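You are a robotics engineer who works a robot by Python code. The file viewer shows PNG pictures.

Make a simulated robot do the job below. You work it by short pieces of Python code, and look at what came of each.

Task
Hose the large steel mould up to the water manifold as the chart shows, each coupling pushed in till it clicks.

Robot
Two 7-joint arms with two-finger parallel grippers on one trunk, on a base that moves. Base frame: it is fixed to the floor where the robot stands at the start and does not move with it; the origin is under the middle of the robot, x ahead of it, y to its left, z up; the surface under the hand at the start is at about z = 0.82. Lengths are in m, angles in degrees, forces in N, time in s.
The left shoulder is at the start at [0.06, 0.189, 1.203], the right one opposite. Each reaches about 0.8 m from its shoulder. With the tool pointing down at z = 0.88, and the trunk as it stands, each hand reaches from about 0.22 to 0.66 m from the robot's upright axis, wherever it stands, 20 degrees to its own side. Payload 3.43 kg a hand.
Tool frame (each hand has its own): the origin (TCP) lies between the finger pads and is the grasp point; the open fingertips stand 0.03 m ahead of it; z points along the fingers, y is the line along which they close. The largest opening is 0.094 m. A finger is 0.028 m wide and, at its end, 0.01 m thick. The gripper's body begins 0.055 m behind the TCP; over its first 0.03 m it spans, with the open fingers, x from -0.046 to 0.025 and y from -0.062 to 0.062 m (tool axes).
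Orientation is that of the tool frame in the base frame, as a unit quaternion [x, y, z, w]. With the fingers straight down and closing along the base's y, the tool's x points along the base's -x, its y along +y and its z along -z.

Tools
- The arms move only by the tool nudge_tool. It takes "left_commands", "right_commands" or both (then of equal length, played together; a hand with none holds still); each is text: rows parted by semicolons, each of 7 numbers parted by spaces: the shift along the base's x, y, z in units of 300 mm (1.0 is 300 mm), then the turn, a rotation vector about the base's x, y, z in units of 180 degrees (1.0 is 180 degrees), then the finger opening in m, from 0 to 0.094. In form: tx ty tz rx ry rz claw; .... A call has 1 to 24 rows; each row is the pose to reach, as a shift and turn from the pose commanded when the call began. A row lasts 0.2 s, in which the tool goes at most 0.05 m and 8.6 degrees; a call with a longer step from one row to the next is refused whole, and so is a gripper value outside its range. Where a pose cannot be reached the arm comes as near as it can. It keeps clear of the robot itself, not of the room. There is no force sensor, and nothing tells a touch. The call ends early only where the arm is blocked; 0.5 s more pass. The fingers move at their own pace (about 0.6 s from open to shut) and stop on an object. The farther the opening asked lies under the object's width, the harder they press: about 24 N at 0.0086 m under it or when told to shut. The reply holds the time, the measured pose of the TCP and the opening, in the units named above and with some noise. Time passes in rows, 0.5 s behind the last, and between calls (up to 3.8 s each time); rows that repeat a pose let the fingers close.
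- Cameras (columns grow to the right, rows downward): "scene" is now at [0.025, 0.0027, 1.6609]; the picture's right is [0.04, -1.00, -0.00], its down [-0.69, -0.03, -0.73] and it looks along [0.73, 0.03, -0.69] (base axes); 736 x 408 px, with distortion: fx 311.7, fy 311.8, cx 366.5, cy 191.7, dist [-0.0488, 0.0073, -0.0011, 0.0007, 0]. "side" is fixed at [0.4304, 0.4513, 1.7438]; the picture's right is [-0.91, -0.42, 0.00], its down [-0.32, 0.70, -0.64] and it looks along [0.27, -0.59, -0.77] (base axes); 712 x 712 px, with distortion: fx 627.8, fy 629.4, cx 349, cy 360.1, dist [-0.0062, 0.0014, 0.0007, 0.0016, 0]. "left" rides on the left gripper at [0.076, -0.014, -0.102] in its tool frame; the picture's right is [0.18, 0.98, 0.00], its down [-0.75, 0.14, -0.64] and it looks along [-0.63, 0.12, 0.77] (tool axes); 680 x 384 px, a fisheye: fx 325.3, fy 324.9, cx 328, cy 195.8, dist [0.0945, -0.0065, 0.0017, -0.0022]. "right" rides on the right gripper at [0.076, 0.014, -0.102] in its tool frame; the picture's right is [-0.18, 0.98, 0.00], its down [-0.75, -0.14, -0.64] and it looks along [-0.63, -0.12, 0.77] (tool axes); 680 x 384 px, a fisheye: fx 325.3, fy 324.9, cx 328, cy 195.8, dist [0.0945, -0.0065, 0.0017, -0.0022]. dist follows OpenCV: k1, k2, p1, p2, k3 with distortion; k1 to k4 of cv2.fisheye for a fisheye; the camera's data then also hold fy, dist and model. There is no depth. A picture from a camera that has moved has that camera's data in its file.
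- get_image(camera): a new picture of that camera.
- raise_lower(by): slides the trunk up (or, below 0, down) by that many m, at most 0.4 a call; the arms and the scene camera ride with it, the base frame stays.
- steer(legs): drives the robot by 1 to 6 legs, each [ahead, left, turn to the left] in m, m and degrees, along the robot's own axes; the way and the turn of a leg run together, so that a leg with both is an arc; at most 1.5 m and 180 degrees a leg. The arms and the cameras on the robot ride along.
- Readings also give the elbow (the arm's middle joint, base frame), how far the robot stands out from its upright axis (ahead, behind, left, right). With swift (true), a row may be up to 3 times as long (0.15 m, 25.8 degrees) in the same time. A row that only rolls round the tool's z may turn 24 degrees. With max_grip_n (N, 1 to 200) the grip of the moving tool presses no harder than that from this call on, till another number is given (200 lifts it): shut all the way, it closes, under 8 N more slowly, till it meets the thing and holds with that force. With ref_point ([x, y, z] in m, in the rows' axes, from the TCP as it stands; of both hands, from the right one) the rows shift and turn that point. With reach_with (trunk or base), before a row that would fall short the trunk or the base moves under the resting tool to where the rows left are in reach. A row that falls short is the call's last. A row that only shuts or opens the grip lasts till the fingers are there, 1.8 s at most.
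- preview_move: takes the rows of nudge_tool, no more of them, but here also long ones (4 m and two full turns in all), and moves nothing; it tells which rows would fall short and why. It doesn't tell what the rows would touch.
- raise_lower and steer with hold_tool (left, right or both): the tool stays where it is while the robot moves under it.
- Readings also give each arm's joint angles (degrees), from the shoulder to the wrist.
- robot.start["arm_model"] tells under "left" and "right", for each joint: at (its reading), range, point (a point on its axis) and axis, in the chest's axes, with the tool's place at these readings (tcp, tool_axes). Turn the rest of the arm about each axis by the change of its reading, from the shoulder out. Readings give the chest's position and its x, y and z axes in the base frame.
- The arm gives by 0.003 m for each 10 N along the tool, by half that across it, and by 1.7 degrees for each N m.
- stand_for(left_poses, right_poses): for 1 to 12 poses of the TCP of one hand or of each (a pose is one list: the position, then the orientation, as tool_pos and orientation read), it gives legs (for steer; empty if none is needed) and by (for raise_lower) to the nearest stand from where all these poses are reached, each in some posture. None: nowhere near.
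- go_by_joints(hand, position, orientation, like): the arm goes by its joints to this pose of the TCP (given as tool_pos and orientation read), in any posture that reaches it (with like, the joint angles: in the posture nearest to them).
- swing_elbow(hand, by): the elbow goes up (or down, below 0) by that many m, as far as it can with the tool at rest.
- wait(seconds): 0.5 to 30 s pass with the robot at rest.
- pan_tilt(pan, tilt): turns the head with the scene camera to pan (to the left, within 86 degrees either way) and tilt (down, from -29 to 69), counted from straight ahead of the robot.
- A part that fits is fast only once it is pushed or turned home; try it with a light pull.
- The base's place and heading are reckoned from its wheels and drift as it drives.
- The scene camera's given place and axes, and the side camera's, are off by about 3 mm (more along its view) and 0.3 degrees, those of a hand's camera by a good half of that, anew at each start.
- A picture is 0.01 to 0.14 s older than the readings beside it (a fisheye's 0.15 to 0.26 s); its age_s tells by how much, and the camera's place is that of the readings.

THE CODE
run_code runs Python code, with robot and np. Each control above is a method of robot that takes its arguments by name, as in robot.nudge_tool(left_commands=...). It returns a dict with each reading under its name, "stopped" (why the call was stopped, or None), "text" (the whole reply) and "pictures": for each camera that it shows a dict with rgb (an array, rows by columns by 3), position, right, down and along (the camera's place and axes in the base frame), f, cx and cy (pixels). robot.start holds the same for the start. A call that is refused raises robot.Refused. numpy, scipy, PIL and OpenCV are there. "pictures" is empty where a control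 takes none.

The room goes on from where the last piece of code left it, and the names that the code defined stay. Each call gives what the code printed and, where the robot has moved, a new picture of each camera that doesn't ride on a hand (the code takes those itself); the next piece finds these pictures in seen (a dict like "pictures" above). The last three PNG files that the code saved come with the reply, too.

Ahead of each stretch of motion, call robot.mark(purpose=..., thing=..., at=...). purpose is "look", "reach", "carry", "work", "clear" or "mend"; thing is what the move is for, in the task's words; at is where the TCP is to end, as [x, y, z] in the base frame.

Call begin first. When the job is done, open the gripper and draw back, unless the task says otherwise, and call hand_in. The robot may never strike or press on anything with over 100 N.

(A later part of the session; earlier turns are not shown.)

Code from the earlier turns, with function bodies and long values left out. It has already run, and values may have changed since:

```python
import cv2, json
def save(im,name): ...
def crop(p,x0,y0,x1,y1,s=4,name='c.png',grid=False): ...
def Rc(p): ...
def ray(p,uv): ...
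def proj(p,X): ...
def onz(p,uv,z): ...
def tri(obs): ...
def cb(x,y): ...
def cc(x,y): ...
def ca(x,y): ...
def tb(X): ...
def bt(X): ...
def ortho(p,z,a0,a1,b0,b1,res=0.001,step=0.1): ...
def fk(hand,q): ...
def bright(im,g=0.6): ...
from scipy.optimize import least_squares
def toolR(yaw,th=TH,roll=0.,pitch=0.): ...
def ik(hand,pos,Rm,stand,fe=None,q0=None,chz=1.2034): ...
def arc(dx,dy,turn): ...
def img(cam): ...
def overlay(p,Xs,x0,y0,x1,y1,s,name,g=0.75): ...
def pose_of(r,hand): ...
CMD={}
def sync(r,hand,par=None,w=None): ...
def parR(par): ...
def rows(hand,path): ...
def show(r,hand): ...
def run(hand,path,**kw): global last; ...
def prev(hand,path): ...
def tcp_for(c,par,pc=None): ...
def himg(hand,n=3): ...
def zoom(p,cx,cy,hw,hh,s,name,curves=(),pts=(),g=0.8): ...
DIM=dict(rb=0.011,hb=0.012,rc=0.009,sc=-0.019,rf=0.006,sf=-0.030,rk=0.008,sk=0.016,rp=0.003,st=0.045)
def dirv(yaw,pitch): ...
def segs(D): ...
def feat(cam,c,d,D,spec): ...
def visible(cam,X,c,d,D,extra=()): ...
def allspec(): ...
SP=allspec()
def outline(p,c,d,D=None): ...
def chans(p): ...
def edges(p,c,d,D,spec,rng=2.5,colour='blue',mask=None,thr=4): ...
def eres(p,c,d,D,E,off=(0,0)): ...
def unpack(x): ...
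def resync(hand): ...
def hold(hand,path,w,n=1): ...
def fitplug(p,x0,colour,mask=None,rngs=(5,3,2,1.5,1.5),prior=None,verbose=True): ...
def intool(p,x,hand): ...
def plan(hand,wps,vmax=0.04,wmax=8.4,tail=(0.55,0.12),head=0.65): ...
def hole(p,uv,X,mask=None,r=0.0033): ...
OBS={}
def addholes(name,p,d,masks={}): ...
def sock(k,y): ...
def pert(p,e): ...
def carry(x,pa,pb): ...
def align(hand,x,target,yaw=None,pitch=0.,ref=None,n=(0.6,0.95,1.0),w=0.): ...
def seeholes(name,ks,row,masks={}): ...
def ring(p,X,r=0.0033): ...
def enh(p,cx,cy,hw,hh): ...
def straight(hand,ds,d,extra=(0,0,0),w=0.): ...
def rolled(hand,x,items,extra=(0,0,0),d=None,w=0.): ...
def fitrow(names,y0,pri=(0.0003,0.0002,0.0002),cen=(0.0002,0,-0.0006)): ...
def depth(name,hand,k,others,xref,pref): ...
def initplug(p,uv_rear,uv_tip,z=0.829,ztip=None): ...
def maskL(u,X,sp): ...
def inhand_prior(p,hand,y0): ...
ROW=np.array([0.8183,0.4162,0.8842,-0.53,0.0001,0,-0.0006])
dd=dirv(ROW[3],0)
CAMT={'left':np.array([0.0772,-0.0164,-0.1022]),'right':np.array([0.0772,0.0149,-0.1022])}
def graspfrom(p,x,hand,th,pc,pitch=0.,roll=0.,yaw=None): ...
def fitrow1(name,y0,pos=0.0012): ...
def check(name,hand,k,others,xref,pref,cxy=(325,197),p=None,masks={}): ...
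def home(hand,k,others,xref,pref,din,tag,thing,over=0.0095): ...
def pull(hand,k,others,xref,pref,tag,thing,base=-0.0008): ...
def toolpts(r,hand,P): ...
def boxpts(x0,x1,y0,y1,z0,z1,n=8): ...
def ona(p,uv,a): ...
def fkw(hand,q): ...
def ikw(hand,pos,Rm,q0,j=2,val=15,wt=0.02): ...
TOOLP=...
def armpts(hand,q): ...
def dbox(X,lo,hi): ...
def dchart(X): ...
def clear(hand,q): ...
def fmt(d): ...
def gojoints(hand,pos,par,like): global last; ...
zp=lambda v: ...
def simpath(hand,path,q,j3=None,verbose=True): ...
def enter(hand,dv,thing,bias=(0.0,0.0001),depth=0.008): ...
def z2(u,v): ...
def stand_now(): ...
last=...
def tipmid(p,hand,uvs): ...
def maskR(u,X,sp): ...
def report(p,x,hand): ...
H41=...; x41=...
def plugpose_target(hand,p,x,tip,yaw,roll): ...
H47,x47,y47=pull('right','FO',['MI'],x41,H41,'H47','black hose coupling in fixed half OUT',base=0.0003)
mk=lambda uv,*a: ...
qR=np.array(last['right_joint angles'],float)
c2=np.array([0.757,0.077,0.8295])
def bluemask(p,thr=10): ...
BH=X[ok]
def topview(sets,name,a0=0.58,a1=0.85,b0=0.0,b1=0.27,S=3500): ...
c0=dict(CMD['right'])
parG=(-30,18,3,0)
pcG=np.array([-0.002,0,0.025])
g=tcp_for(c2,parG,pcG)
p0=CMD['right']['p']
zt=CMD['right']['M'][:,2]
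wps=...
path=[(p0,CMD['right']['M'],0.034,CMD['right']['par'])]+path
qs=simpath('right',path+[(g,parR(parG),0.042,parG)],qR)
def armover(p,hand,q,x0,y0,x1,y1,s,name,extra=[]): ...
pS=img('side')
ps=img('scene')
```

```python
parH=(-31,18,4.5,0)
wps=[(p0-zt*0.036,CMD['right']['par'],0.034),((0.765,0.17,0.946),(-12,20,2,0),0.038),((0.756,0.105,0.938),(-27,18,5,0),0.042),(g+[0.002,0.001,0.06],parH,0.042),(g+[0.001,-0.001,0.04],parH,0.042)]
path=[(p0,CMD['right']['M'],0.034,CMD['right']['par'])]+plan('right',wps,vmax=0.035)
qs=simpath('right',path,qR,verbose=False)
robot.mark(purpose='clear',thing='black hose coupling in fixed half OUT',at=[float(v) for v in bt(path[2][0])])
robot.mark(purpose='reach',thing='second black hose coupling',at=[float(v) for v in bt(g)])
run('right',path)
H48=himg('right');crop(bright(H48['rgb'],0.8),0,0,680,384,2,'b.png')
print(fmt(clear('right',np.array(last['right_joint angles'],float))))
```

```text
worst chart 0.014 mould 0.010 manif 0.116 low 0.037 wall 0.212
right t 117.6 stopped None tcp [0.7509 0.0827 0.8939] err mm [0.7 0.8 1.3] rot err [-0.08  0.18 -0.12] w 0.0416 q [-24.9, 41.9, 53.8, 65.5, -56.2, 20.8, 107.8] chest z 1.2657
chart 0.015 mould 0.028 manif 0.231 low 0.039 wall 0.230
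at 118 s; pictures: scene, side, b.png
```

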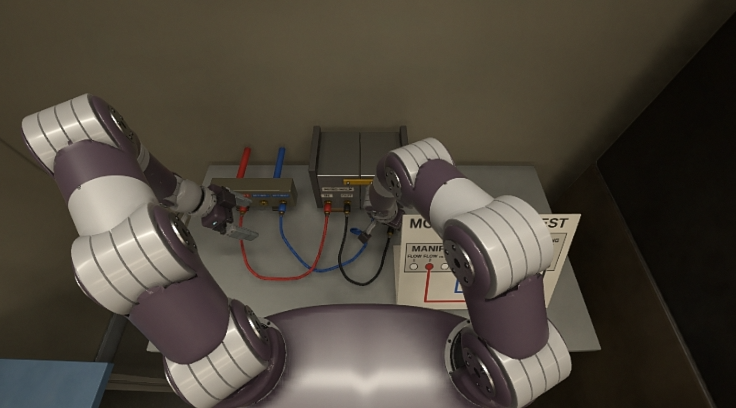

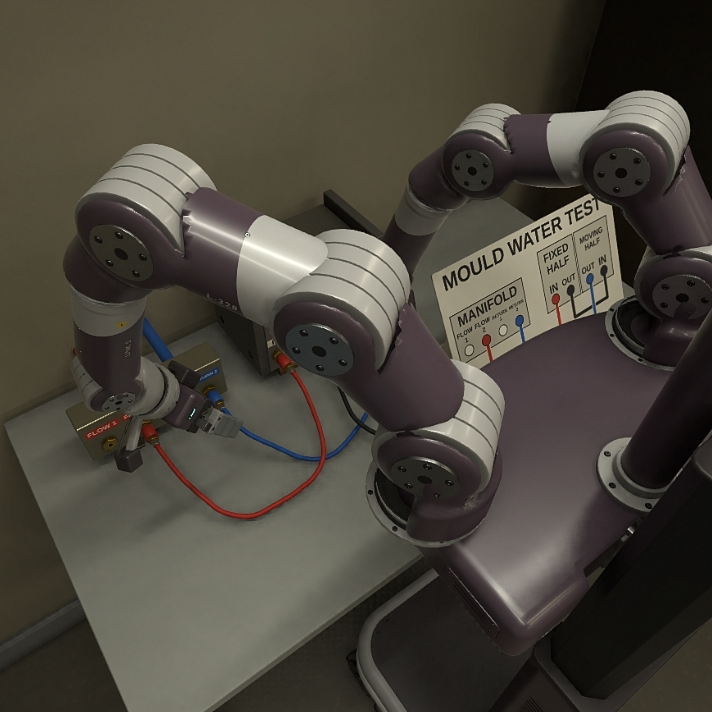

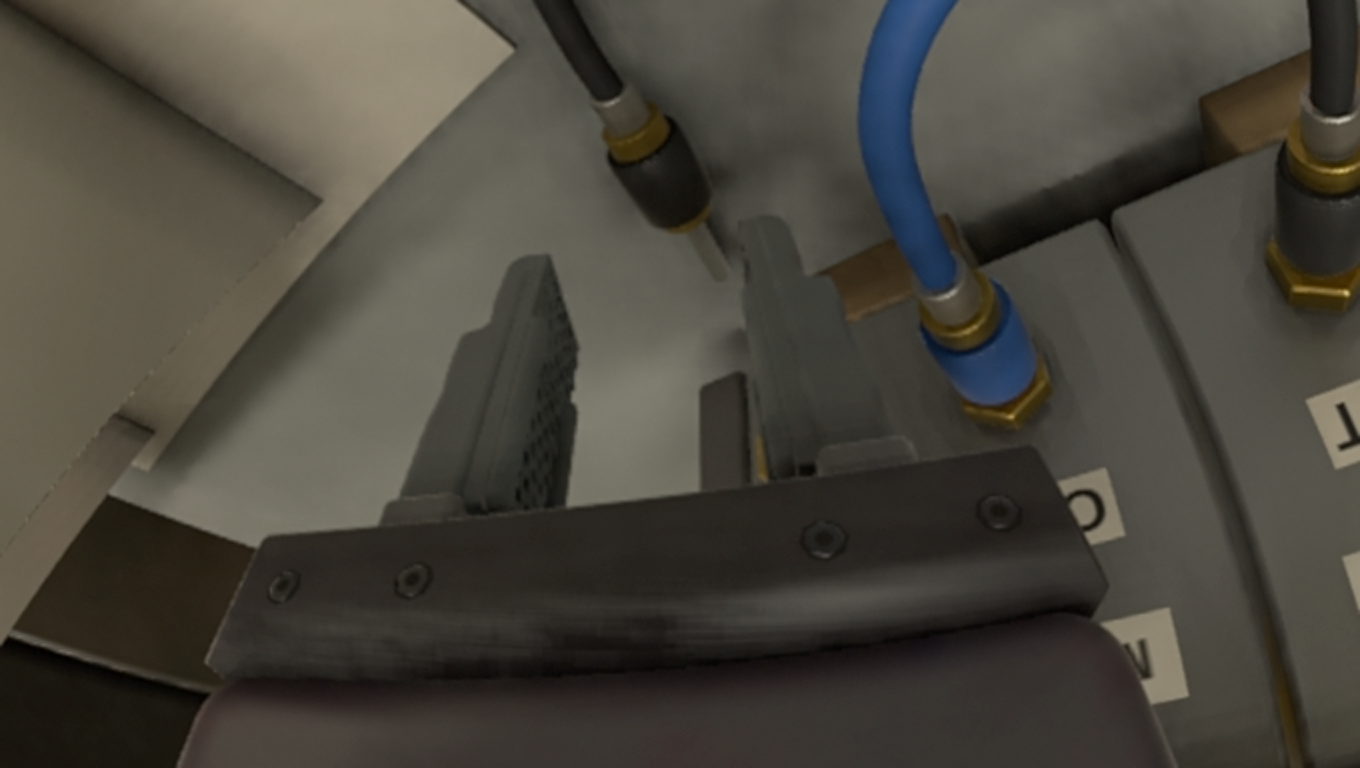

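```python
x0=initplug(H48,(307,50),(361,138),0.829,0.829);print(x0)
x48,E=fitplug(H48,x0,'black',None,prior=lambda y:[(y[2]-0.8295)/0.003])
save(zoom(enh(H48,333,95,55,55),333,95,55,55,8,None,[outline(H48,bt(x48[:3]),bt(dirv(*x48[3:])))],g=1),'a.png')
g,par=graspfrom(H48,x48,'right',18,(-0.002,0,0.025),roll=3,yaw=-30)
print(pose_of(last,'right')[0],CMD['right']['p'])
```

```text
[  0.7574   0.0771   0.8296 -15.562   -0.8075]
plug [  0.7549   0.0778   0.8292 -19.0983  -9.0748] n 85 rms 0.38 sd [0.0004 0.0003 0.0005 0.3635 0.8241]
plug [0.7537 0.0798 0.8274] tcp [0.746  0.0856 0.8505] low corner 0.8177267035427178
[0.7509 0.0827 0.8939] [0.7503 0.0819 0.8926]
at 118 s; pictures: a.png
```

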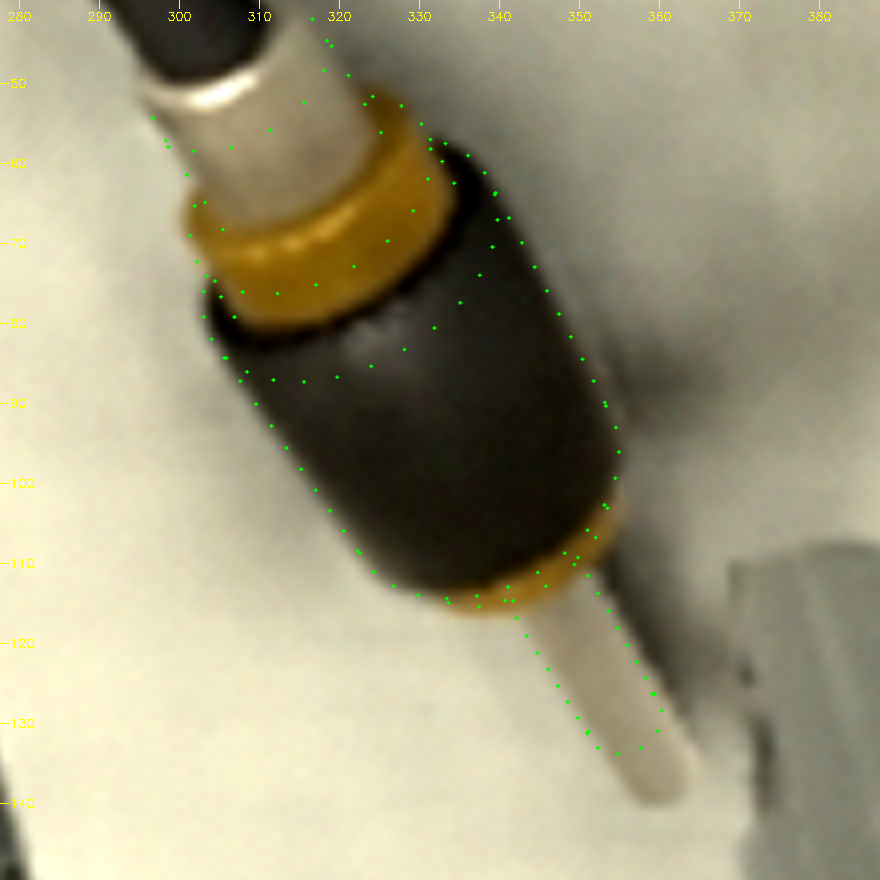

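```python
x0=np.array([0.7555,0.0775,0.8295,-15.5,2.0])
x48,E=fitplug(H48,x0,'black',None,rngs=(2.5,2,1.5,1.5,1.2),prior=lambda y:[(y[2]-0.8295)/0.003,(y[4]-1.5)/2])
save(zoom(enh(H48,333,95,55,55),333,95,55,55,8,None,[outline(H48,bt(x48[:3]),bt(dirv(*x48[3:])))],g=1),'a.png')
g,par=graspfrom(H48,x48,'right',18,(-0.002,0,0.025),roll=3,yaw=-30)
```

```text
plug [  0.7555   0.0769   0.8273 -14.6764   1.8917] n 106 rms 0.41 sd [0.0005 0.0004 0.0006 0.2492 0.5086]
plug [0.7543 0.0789 0.8255] tcp [0.7466 0.0848 0.8486] low corner 0.8157860464565397
at 118 s; pictures: a.png
```

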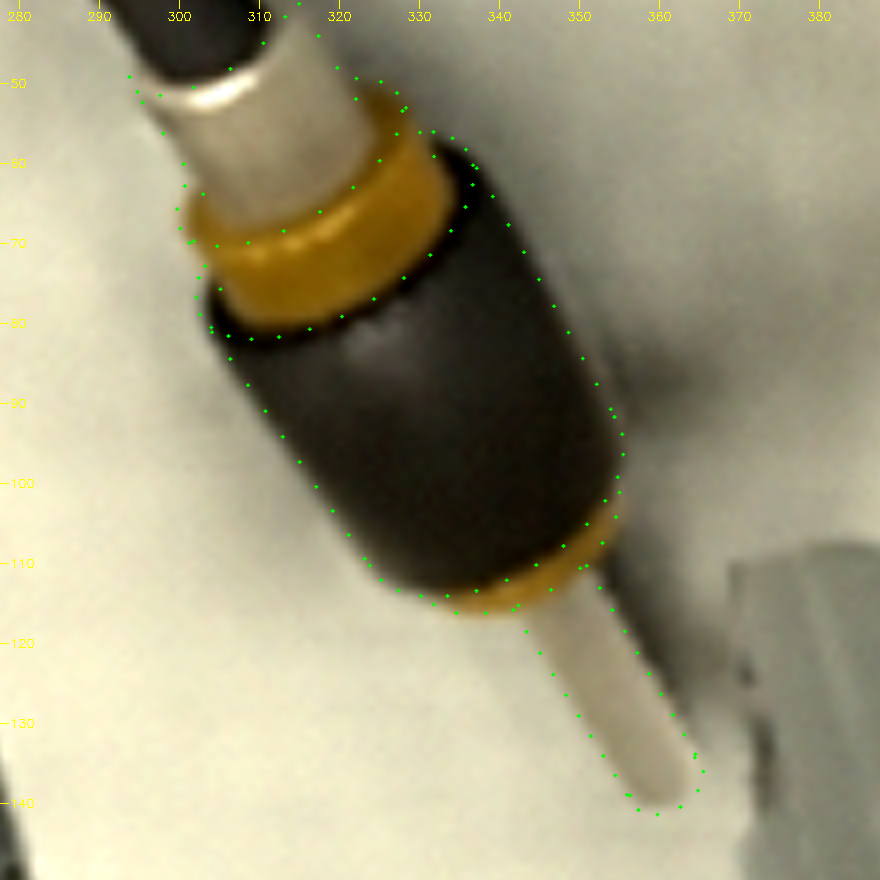

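```python
gC=np.array([0.7458,0.0845,0.8516]);parG=(-29,18.5,2.5,0)
path=plan('right',[(gC+[0.0005,0,0.012],(-29.5,18.4,3,0),0.042),(gC,parG,0.042)],vmax=0.02)
path=hold('right',path,0.,2)
qR=np.array(last['right_joint angles'],float)
simpath('right',path,qR)
r=prev('right',path)
```

```text
[0.748 0.083 0.881] [-30.  18.   4.   0.] [-25.  44.  54.  65. -61.  19. 113.] 0.0 chart 0.011 mould 0.030
[0.746 0.084 0.864] [-29.  18.   3.   0.] [-25.  47.  54.  63. -69.  18. 119.] 0.0 chart 0.011 mould 0.033
[0.746 0.084 0.854] [-29.  18.   3.   0.] [-25.  49.  54.  62. -72.  17. 123.] 0.0 chart 0.009 mould 0.034
[0.746 0.084 0.852] [-29.  18.   2.   0.] [-25.  50.  54.  62. -73.  17. 123.] 0.0 chart 0.008 mould 0.034
[0.746 0.084 0.852] [-29.  18.   2.   0.] [-25.  50.  54.  62. -73.  17. 123.] 0.0 chart 0.008 mould 0.034
[0.746 0.084 0.852] [-29.  18.   2.   0.] [-25.  50.  54.  62. -73.  17. 123.] 0.0 chart 0.008 mould 0.034
worst chart 0.008 mould 0.030 manif 0.231 low -0.003 wall 0.232
6 every row is in reach
at 118 s; pictures: scene, side
```

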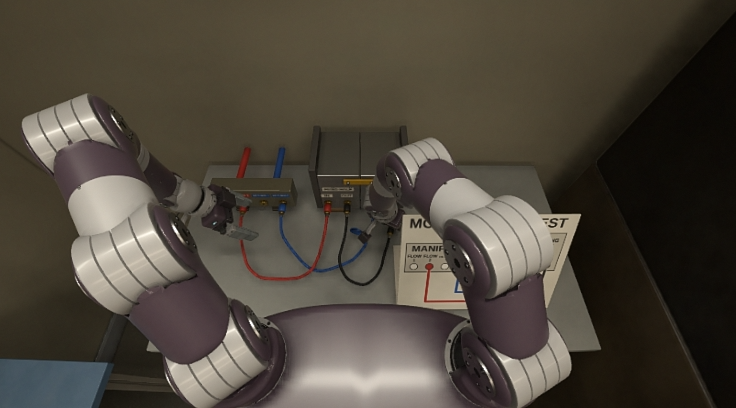

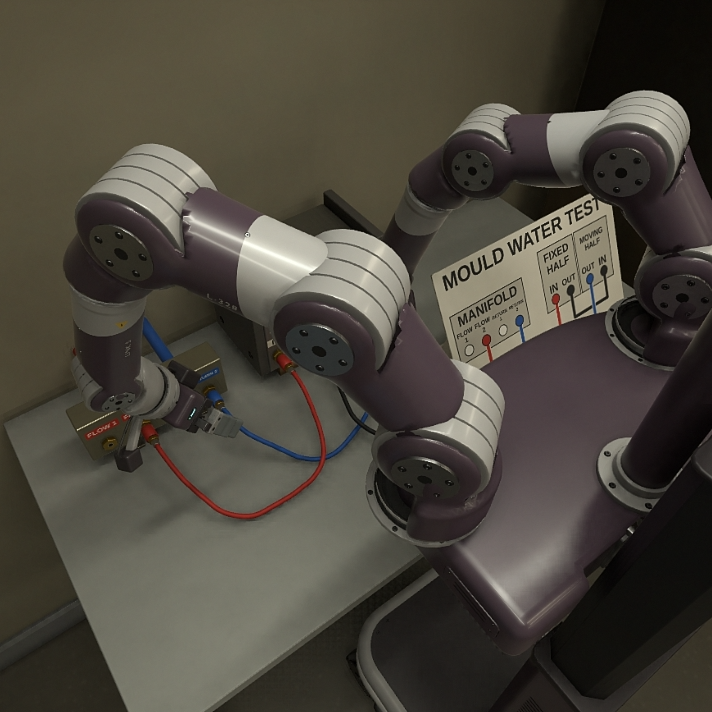

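```python
robot.mark(purpose='reach',thing='second black hose coupling',at=[float(v) for v in bt(gC)])
run('right',path)
H49=himg('right');crop(bright(H49['rgb'],0.8),0,0,680,384,2,'b.png')
x0=carry(x41,H41,H49)
save(zoom(enh(H49,328,160,55,55),328,160,55,55,8,None,[outline(H49,bt(x0[:3]),bt(dirv(*x0[3:])))],g=1),'a.png')
```

```text
right t 119.5 stopped None tcp [0.7476 0.0848 0.8541] err mm [1.8 0.3 2.5] rot err [ 0.21 -0.11  0.33] w 0.0193 q [-25.0, 45.9, 61.7, 55.0, -65.0, 17.7, 115.1] chest z 1.2657
at 120 s; pictures: scene, side, b.png, a.png
```

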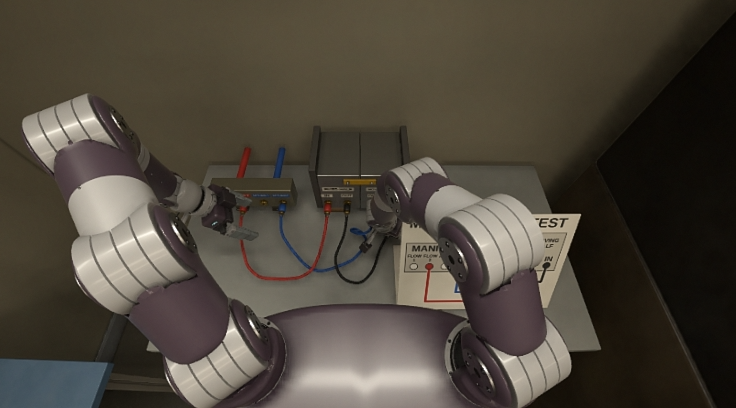

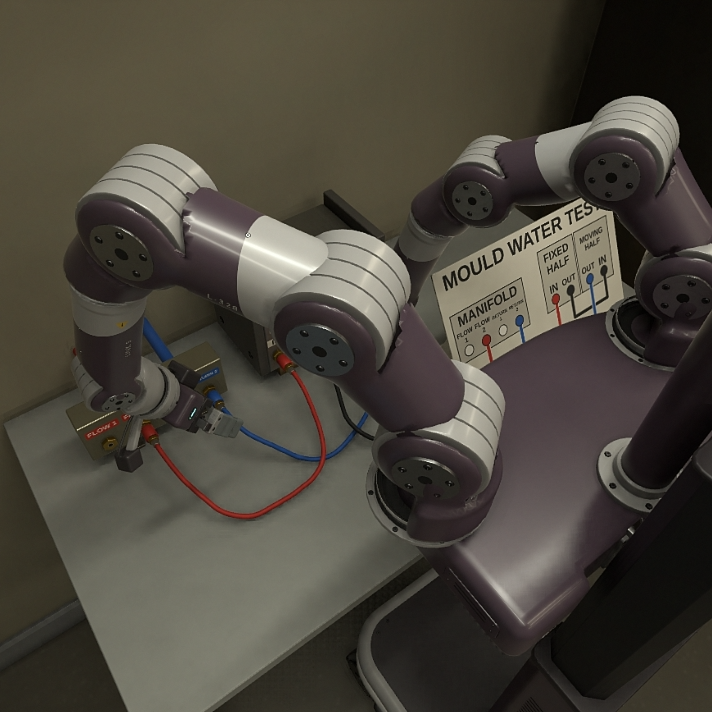

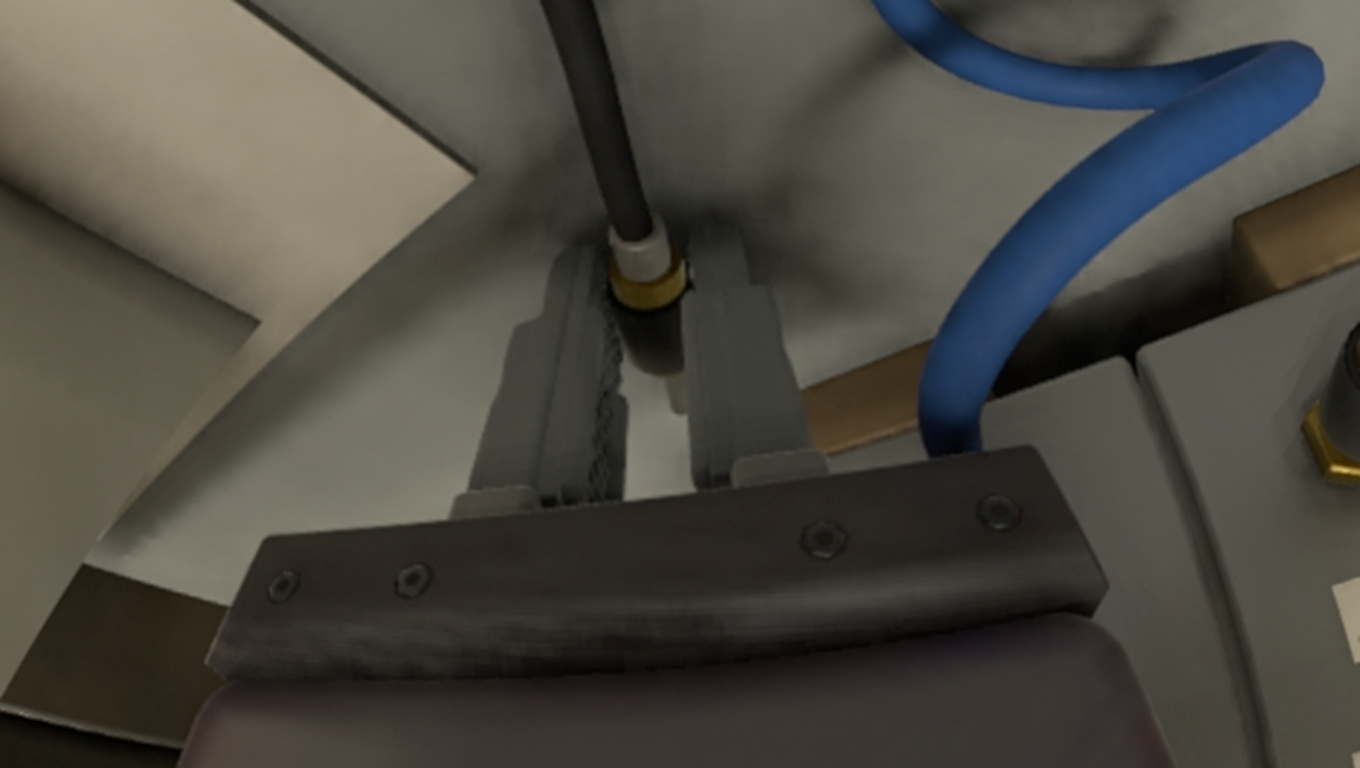

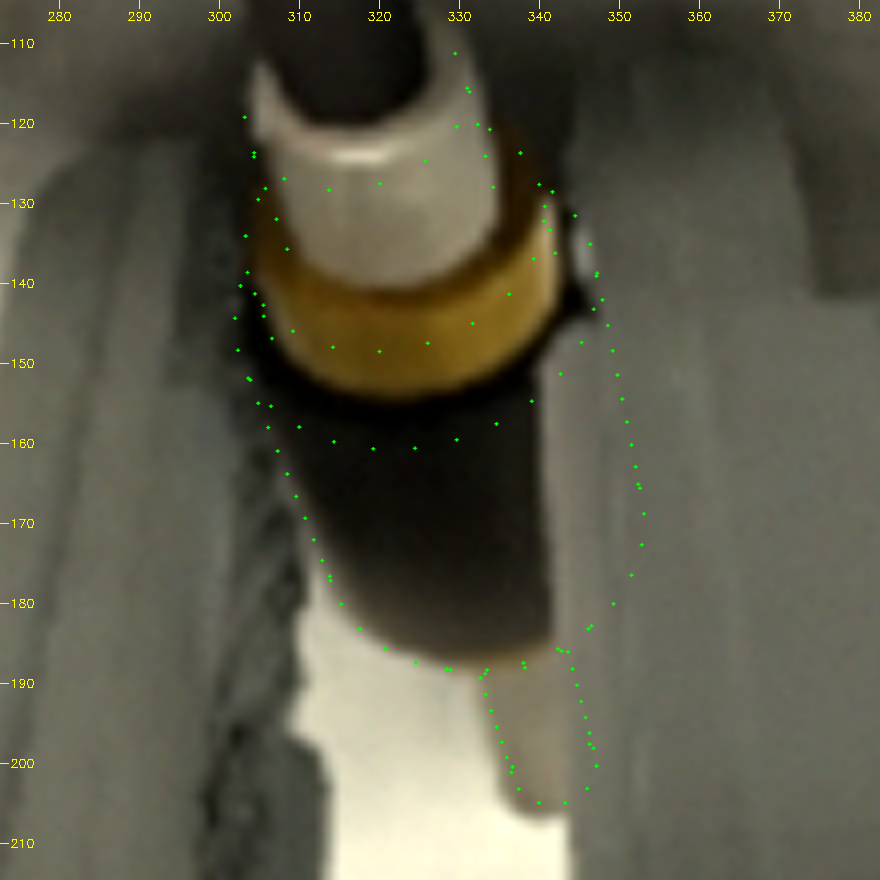

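```python
def inhand_x(p,hand,c,th):
    t,M=pose_of(p['last'],hand);X=tb(p['position'])+M@(np.array(c)-CAMT[hand]);d=M@np.array([-np.cos(np.radians(th)),0,np.sin(np.radians(th))])
    return np.r_[X,np.degrees(np.arctan2(d[1],d[0])),np.degrees(np.arcsin(d[2]))]
res=[]
for th in (12,15,18,21):
    for cx,cz in ((-0.002,0.026),(-0.002,0.028),(0,0.027)):
        x0=inhand_x(H49,'right',(cx,0,cz),th)
        x,E=fitplug(H49,x0,'black',maskR,rngs=(3,2,1.5,1.2,1.2),prior=inhand_prior(H49,'right',-0.0149),verbose=False)
        r_=eres(H49,bt(x[:3]),bt(dirv(x[3],x[4])),DIM,E)
        print(th,cx,cz,'n',len(E),'w',round(sum(e[3] for e in E),1),'rms',np.std(r_).round(2),end=' ');report(H49,x,'right');res.append(x)
```

```text
12 -0.002 0.026 n 55 w 43.3 rms 0.49 in tool [-0.0012 -0.0001  0.0258] theta 17.65712304049968 lat -0.7767609680697554 finger front 0.01347350541895507
12 -0.002 0.028 n 46 w 38.2 rms 0.45 in tool [-0.0006  0.      0.025 ] theta 16.78095085150084 lat -0.55370229417444 finger front 0.014251043508277817
12 0 0.027 n 40 w 34.1 rms 0.43 in tool [-0.0003  0.0001  0.0244] theta 15.814549462037 lat -0.29111334900942815 finger front 0.014749327846139323
15 -0.002 0.026 n 54 w 42.9 rms 0.49 in tool [-0.0011 -0.0001  0.0256] theta 17.775035571688793 lat -0.7873746431755301 finger front 0.013650329050480503
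15 -0.002 0.028 n 54 w 42.9 rms 0.49 in tool [-0.001  -0.0001  0.0256] theta 17.763516922239326 lat -0.7790983282958589 finger front 0.013672434774741568
15 0 0.027 n 47 w 38.1 rms 0.51 in tool [0.001  0.0002 0.023 ] theta 17.861466689265615 lat -0.7499293037245653 finger front 0.016423089063167407
18 -0.002 0.026 n 54 w 43.0 rms 0.49 in tool [-0.0011 -0.0001  0.0257] theta 17.752278739187705 lat -0.7752466640224541 finger front 0.013619015183388752
18 -0.002 0.028 n 54 w 42.9 rms 0.49 in tool [-0.001  -0.0001  0.0256] theta 17.789593384930072 lat -0.7752303322550775 finger front 0.01367784932915661
18 0 0.027 n 54 w 43.0 rms 0.49 in tool [-0.0011 -0.0001  0.0256] theta 17.770951980889652 lat -0.7821554599387394 finger front 0.013659442670713196
21 -0.002 0.026 n 54 w 41.7 rms 0.4 in tool [-0.0007 -0.      0.0249] theta 18.234998451817333 lat -0.8150033476487963 finger front 0.014265140122018115
21 -0.002 0.028 n 55 w 43.3 rms 0.49 in tool [-0.0011 -0.0001  0.0257] theta 17.72454118154938 lat -0.7763781983744158 finger front 0.013605721023929894
21 0 0.027 n 54 w 43.0 rms 0.49 in tool [-0.001  -0.0001  0.0256] theta 17.780589447553705 lat -0.7746193138949657 finger front 0.013715626382253885
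at 120 s; pictures: none, as the robot has not moved
```

```python
x49=res[6];
save(zoom(enh(H49,328,160,55,55),328,160,55,55,8,None,[outline(H49,bt(x49[:3]),bt(dirv(*x49[3:])))],g=1),'a.png')
t47,M47=pose_of(H47['last'],'right')
box=np.array([[x,y,z] for x in (0.066,0.108) for y in (-0.006,0.04) for z in (-0.14,-0.095)])
overlay(ps,[bt(t47+M47@b) for b in box],315,200,375,260,14,'b.png',0.6)
TOOLP0=TOOLP.copy()
m=TOOLP[:,0]>0.06
TOOLP[m,1]=np.interp(TOOLP[m,1],[-0.035,0.035],[-0.01,0.04]);TOOLP[m,0]=np.interp(TOOLP[m,0],[0.066,0.1],[0.066,0.108]);TOOLP[m,2]=np.interp(TOOLP[m,2],[-0.13,-0.095],[-0.14,-0.095])
qR=np.array(last['right_joint angles'],float)
for ro in (10,15,18,21,25):
    o=[]
    for da in (-0.05,-0.04,-0.02,0):
        par=(-0.53,17.8,ro,0);gi=tcp_for(np.array([0.7998+da,0.0762,0.8845]),par,np.array([-0.001,0,0.0256]))
        for j3 in (30,60):
            q,e=ikw('right',gi,parR(par),qR,2,j3,0.01);cl=clear('right',q)
            o.append('%.3f/%.3f/J6 %d'%(cl['chart'],cl['mould'],q[5]))
    print(ro,' | '.join(o))
```

```text
10 -0.007/0.051/J6 16 | -0.007/0.051/J6 16 | -0.003/0.041/J6 16 | -0.003/0.041/J6 16 | 0.010/0.021/J6 15 | 0.010/0.021/J6 17 | 0.017/0.001/J6 15 | 0.017/0.001/J6 19
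15 0.009/0.051/J6 20 | 0.009/0.051/J6 22 | 0.012/0.041/J6 20 | 0.012/0.041/J6 22 | 0.021/0.021/J6 20 | 0.021/0.021/J6 23 | 0.027/0.001/J6 21 | 0.027/0.001/J6 25
18 0.017/0.051/J6 23 | 0.017/0.051/J6 25 | 0.020/0.041/J6 23 | 0.020/0.041/J6 26 | 0.026/0.021/J6 24 | 0.026/0.021/J6 27 | 0.033/0.001/J6 24 | 0.033/0.001/J6 29
21 0.021/0.051/J6 26 | 0.021/0.051/J6 29 | 0.024/0.041/J6 26 | 0.024/0.041/J6 29 | 0.031/0.021/J6 27 | 0.031/0.021/J6 31 | 0.039/0.001/J6 28 | 0.039/0.001/J6 32
25 0.027/0.051/J6 31 | 0.027/0.051/J6 34 | 0.029/0.041/J6 31 | 0.029/0.041/J6 34 | 0.038/0.021/J6 32 | 0.038/0.021/J6 36 | 0.047/0.001/J6 33 | 0.047/0.001/J6 37
at 120 s; pictures: a.png, b.png
```

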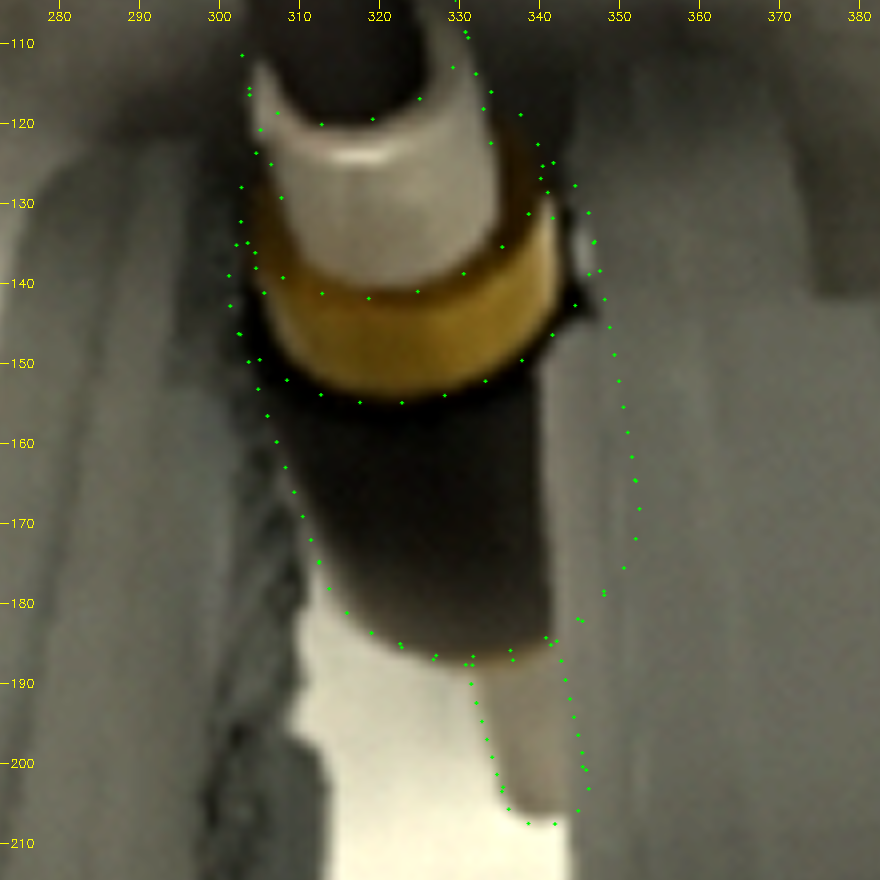

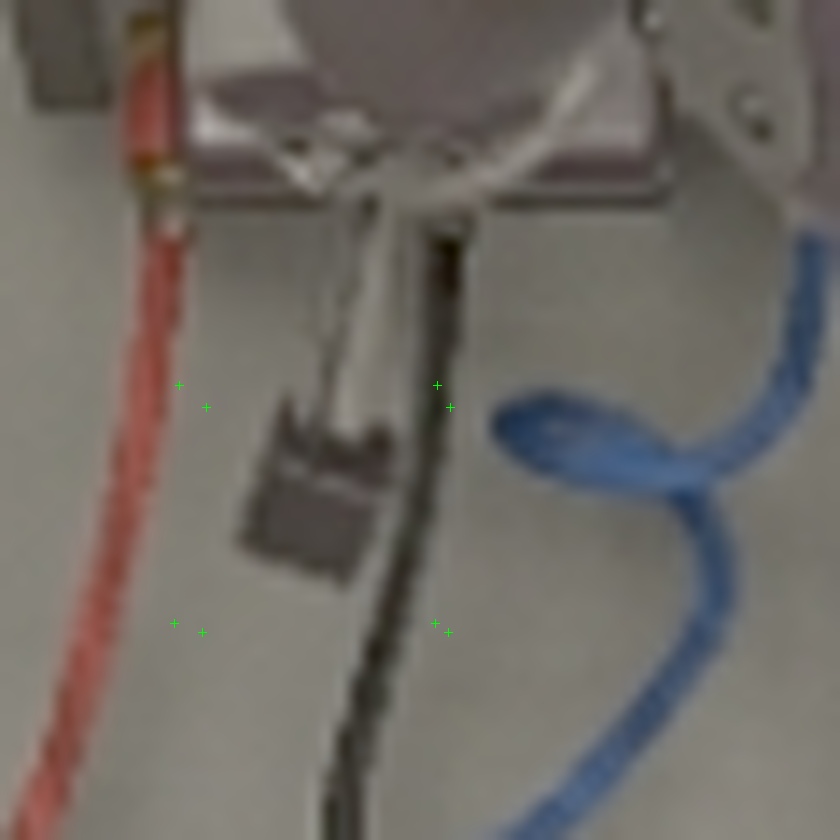

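```python
ROWR=np.array(ROW,float)
tipT=sock('MI',ROW)-dd*0.011+np.array([0,-0.0005,0.0005])
pre,parP=plugpose_target('right',H49,x49,tipT,-0.53,16);print(pre,parP)
t,M=pose_of(last,'right');off=CMD['right']['p']-t;off[2]=-0.001;print(off)
pre_c=pre+off*0.6
p0=CMD['right']['p']
wps=[(p0+[0.002,0.001,0.018],(-27,18.4,5.5,0),0.),(p0+[0.004,0.0005,0.042],(-14,18,12,0),0.),(pre_c,parP,0.)]
path=plan('right',wps,vmax=0.022,wmax=7.)
full=path+[(pre_c+dd*s,path[-1][1],0.,parP) for s in (0.02,0.04,0.05)]
qs=simpath('right',full,qR)
BHs=BH[(BH[:,1]<0.15)|(BH[:,0]<0.74)]
def bodyclear(p,M):
    Y=(BHs-p)@M
    return min(dbox(Y,[-0.025,-0.062,-0.11],[0.025,0.062,-0.055]).min(),dbox(Y,[-0.014,-0.027,-0.055],[0.014,0.027,0.03]).min())
print([round(bodyclear(p,M),3) for p,M,_,_ in [(t,pose_of(last,'right')[1],0,0)]+full])
r=prev('right',full)
```

```text
[0.7509 0.0828 0.9073] [ 0.2152 17.7523 16.      0.2137]
[-0.0018 -0.0003 -0.001 ]
[0.747 0.085 0.865] [-28.  18.   5.   0.] [-25.  44.  62.  55. -58.  20. 107.] 0.0 chart 0.015 mould 0.033
[0.749 0.085 0.881] [-23.  18.   8.   0.] [-26.  42.  62.  56. -54.  24.  97.] 0.0 chart 0.020 mould 0.034
[0.75  0.085 0.89 ] [-17.  18.  11.   0.] [-26.  40.  62.  57. -55.  25.  92.] 0.0 chart 0.022 mould 0.034
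[0.75  0.085 0.898] [-10.  18.  13.   0.] [-27.  39.  62.  59. -58.  25.  88.] 0.0 chart 0.021 mould 0.036
[0.75  0.084 0.904] [-4. 18. 15.  0.] [-27.  37.  62.  61. -62.  24.  87.] 0.0 chart 0.017 mould 0.040
[0.75  0.083 0.906] [-1. 18. 16.  0.] [-27.  36.  62.  62. -66.  24.  86.] 0.0 chart 0.015 mould 0.042
[0.75  0.083 0.907] [ 0. 18. 16.  0.] [-27.  36.  62.  62. -67.  24.  86.] 0.0 chart 0.014 mould 0.042
[0.77  0.082 0.907] [ 0. 18. 16.  0.] [-25.  38.  62.  57. -60.  25.  77.] 0.0 chart 0.021 mould 0.022
[0.79  0.082 0.907] [ 0. 18. 16.  0.] [-24.  41.  62.  50. -53.  27.  69.] 0.0 chart 0.026 mould 0.002
[0.8   0.082 0.907] [ 0. 18. 16.  0.] [-24.  42.  62.  47. -50.  28.  65.] 0.0 chart 0.031 mould 0.000
worst chart 0.014 mould 0.000 manif 0.219 low 0.010 wall 0.194
[np.float64(0.005), np.float64(0.011), np.float64(0.014), np.float64(0.017), np.float64(0.019), np.float64(0.021), np.float64(0.023), np.float64(0.023), np.float64(0.023), np.float64(0.024), np.float64(0.027)]
10 every row is in reach
at 120 s; pictures: scene, side
```

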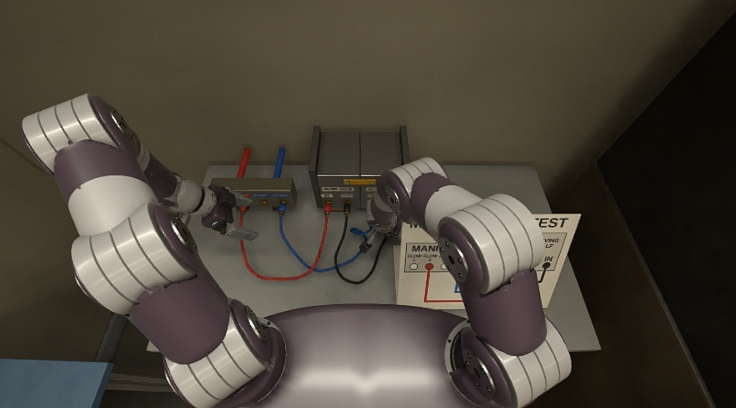

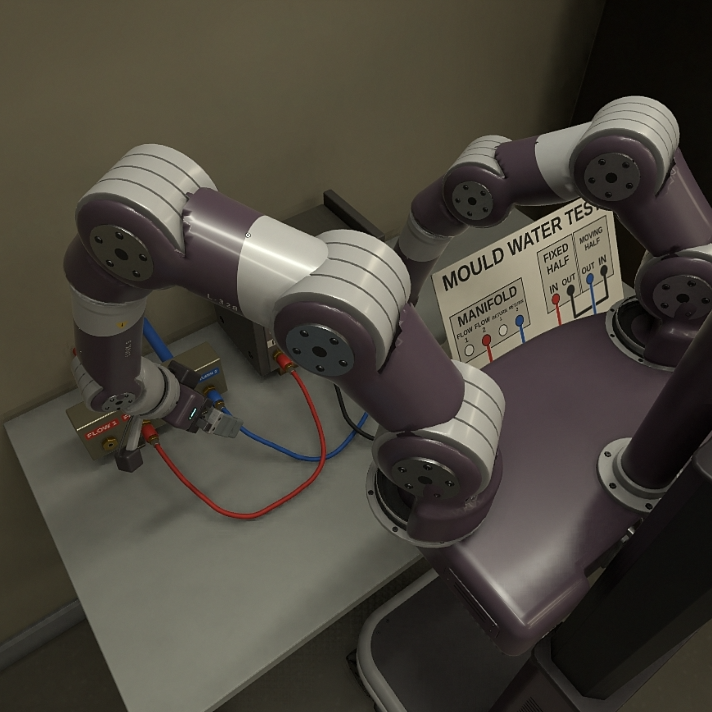

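```python
pre_c=pre+off*0.6+np.array([0,0.003,0])
wps=[(p0+[0.002,0.001,0.018],(-27,18.4,5.5,0),0.),(p0+[0.004,0.0015,0.042],(-14,18,12,0),0.),(pre_c,parP,0.)]
path=plan('right',wps,vmax=0.022,wmax=7.)
robot.mark(purpose='carry',thing='second black hose coupling to moving half IN',at=[float(v) for v in bt(pre_c)])
run('right',path)
H50,x50,y50=check('H50','right','MI',['MI'],x49,H49,(335,200))
pl=himg('left',8);u=proj(pl,bt(sock('MI',ROW)));print(u)
save(zoom(enh(pl,int(u[0])-8,int(u[1])-5,30,22),int(u[0])-8,int(u[1])-5,30,22,16,None,g=1),'c.png')
```

```text
right t 121.3 stopped None tcp [0.7507 0.0863 0.9069] err mm [1.  0.6 0.2] rot err [-0.12  0.04  0.05] w 0.0193 q [-27.8, 39.1, 55.1, 68.1, -70.3, 23.2, 91.1] chest z 1.2657
MI [332.0849 210.2219] 3.27 pred [338.2106 208.5078]
row [ 0.8182  0.4129  0.8858 -0.5341] sd [0.0011 0.0004 0.0007 0.1406] rms 1.05
plug [ 0.7596  0.0801  0.8859 -0.4938 -0.0962] tip-sock mm [-11.     7.05   0.52]
[280.9024 194.6661]
at 121 s; pictures: scene, side, a.png, b.png, c.png
```

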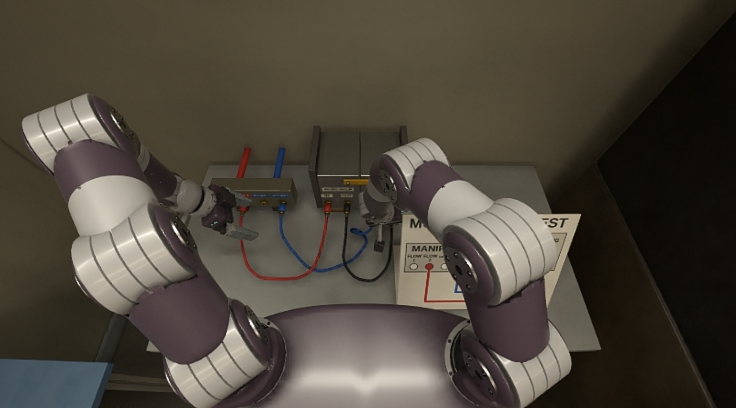

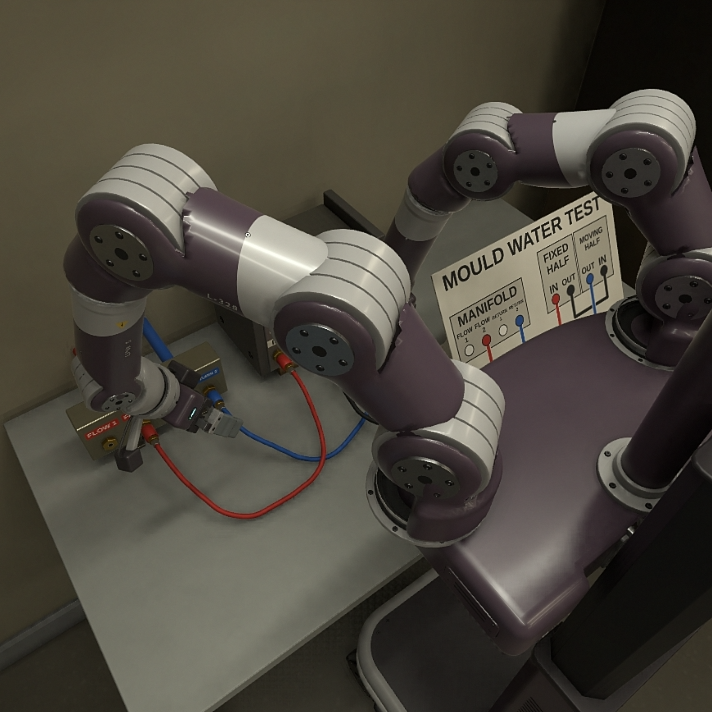

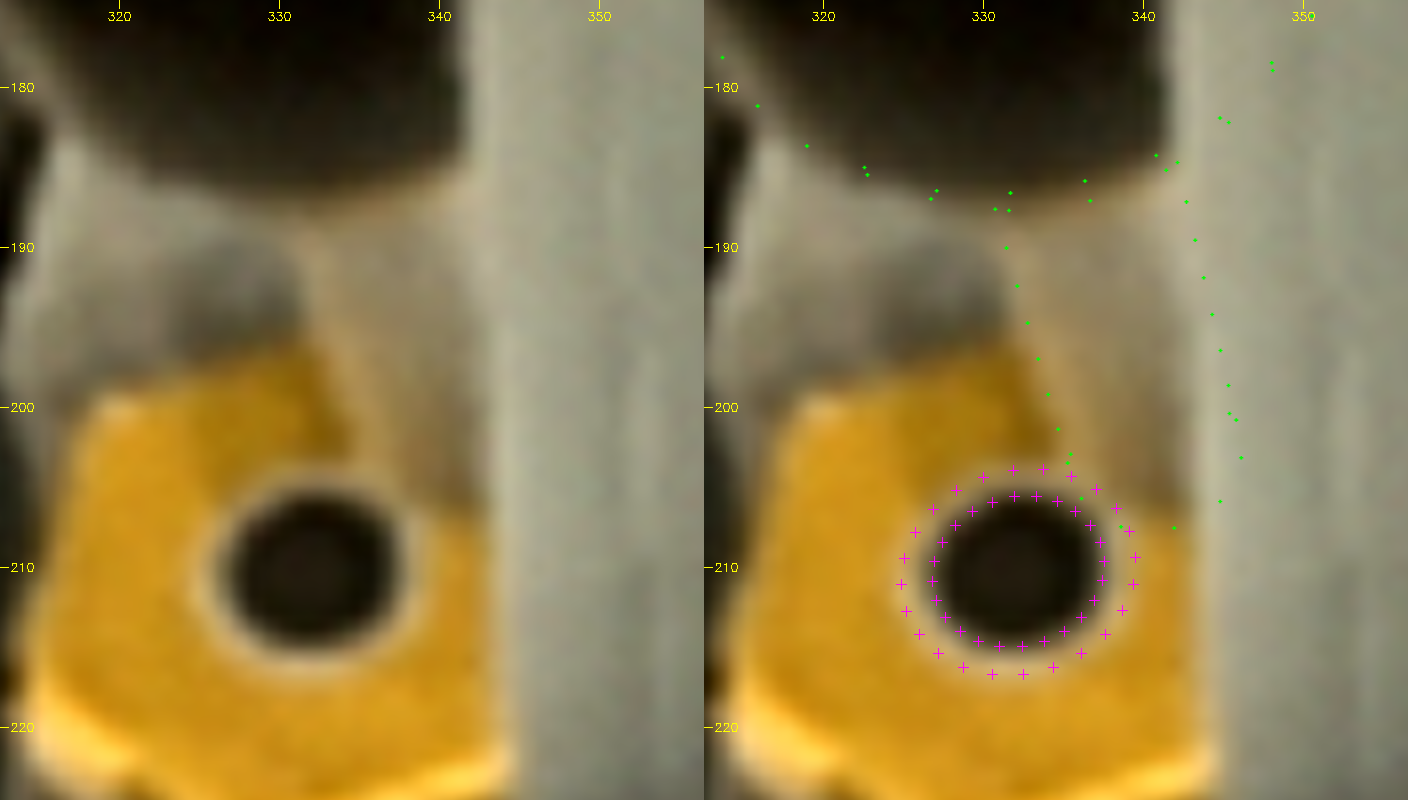

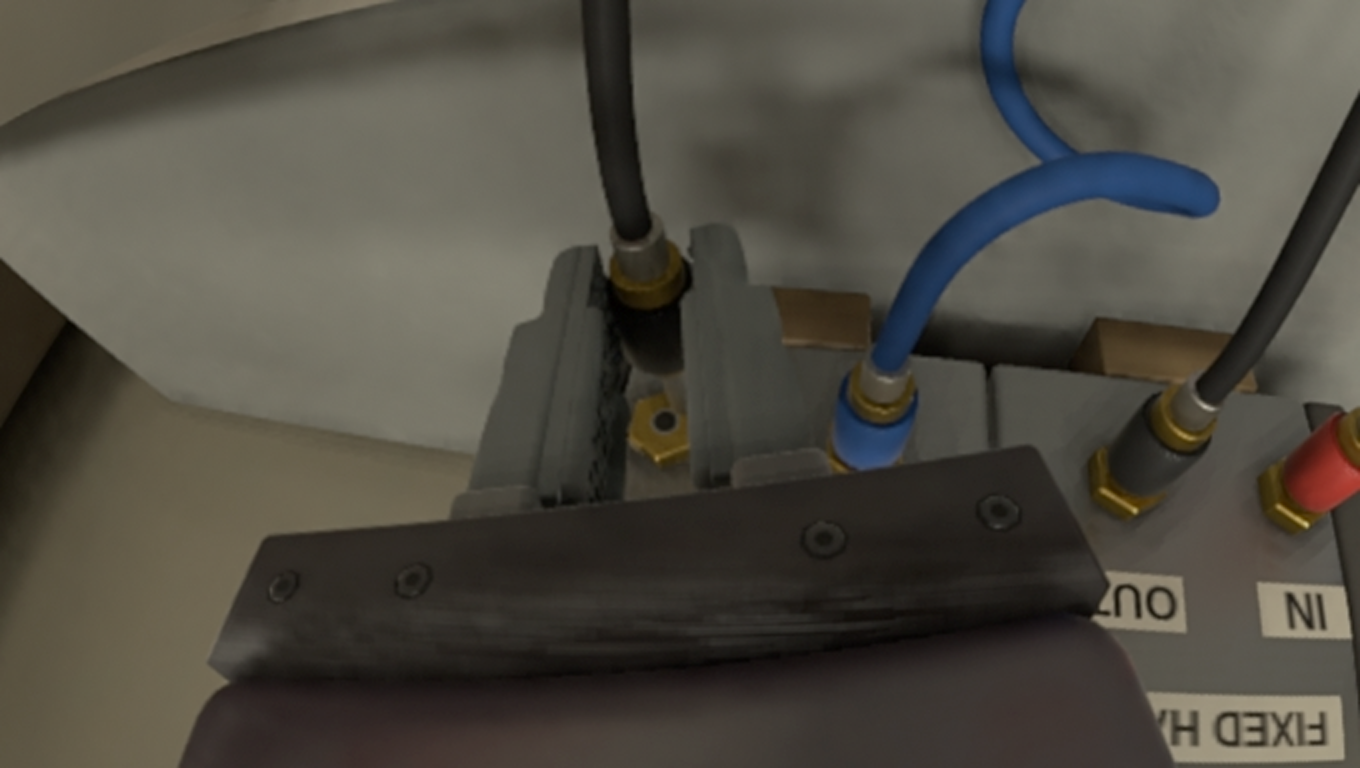

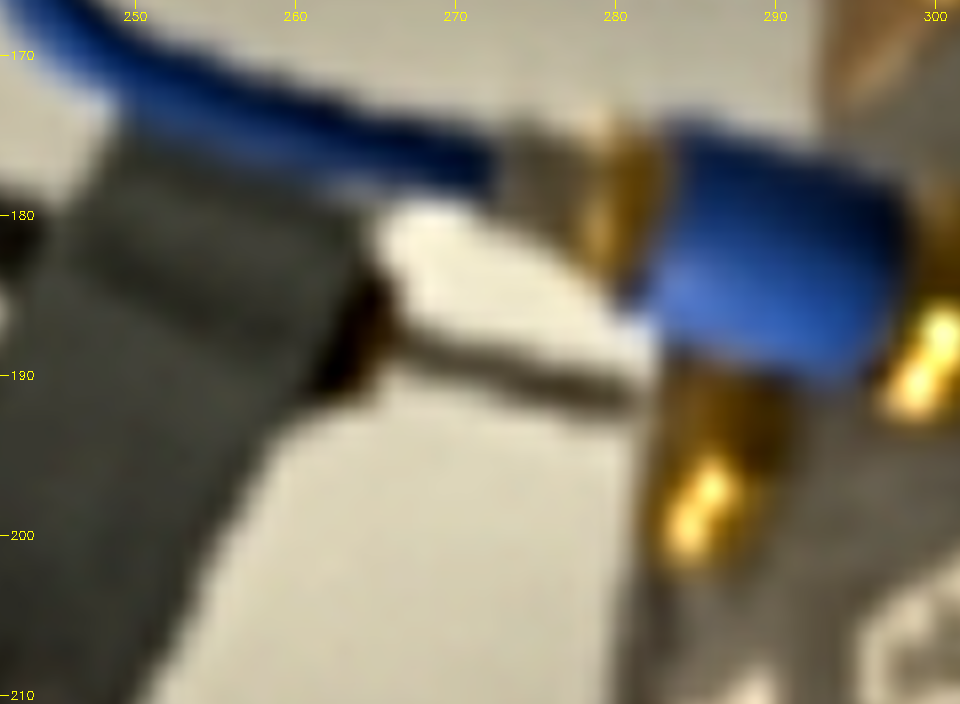

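```python
def seated(k,y=ROW): return np.r_[sock(k,y)-dd*(DIM['st']-0.029),-0.53,0.]
def rowfit(p,items,y0,bores={},rngs=(3,2,1.5,1.2),pos=0.003):
    y=np.array(y0,float)
    for rng in rngs:
        Es={k:edges(p,bt(seated(k,y)[:3]),bt(dd),DIM,[s for s in SP if s[0]<=2],rng,col,mk) for k,col,mk in items}
        def f(v):
            yy=np.r_[v,y[4:]];r_=[eres(p,bt(seated(k,yy)[:3]),bt(dd),DIM,E) for k,E in Es.items()]
            r_+=[(proj(p,bt(sock(k,yy)))-uv)*4 for k,uv in bores.items()]
            return np.r_[np.concatenate(r_),(v[:3]-y0[:3])/pos*0.4,(v[3]-y0[3])/0.15*0.4*3]
        s=least_squares(f,y[:4],loss='soft_l1',f_scale=0.5,x_scale=[1e-3]*3+[0.1]);y[:4]=s.x
    print('row',y[:4],'n',{k:len(E) for k,E in Es.items()},'rms',np.std(s.fun).round(2));return y
yR=rowfit(H50,[('MO','blue',lambda u,*a:u[1]<228),('FO','black',None)],y50,{'MI':OBS['H50']['MI']})
tip=x50[:3]+DIM['st']*dirv(*x50[3:]);print('right',np.round((tip-sock('MI',yR))*1000,2))
save(zoom(enh(H50,520,215,130,45),520,215,130,45,5,None,[outline(H50,bt(seated(k,yR)[:3]),bt(dd)) for k in('MO','FO')],g=1),'a.png')
yL=rowfit(pl,[('MO','blue',None),('FO','black',None),('FI','red',None),('R2','blue',None)],np.array(ROW)+[0.002,0,0,0,0,0,0])
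dv=tip-sock('MI',yR);cL=sock('MI',yL)+dv-dd*DIM['st']
save(zoom(enh(pl,305,170,55,40),305,170,55,40,12,None,[outline(pl,bt(seated(k,yL)[:3]),bt(dd)) for k in('MO','FO','FI')]+[outline(pl,bt(cL),bt(dd))],g=1),'b.png')
```

```text
row [ 0.8183  0.4132  0.8846 -0.4863] n {'MO': 79, 'FO': 79} rms 0.74
right [-11.36   6.68   1.77]
row [ 0.8216  0.4153  0.8827 -0.4452] n {'MO': 87, 'FO': 73, 'FI': 83, 'R2': 81} rms 0.46
at 121 s; pictures: a.png, b.png
```

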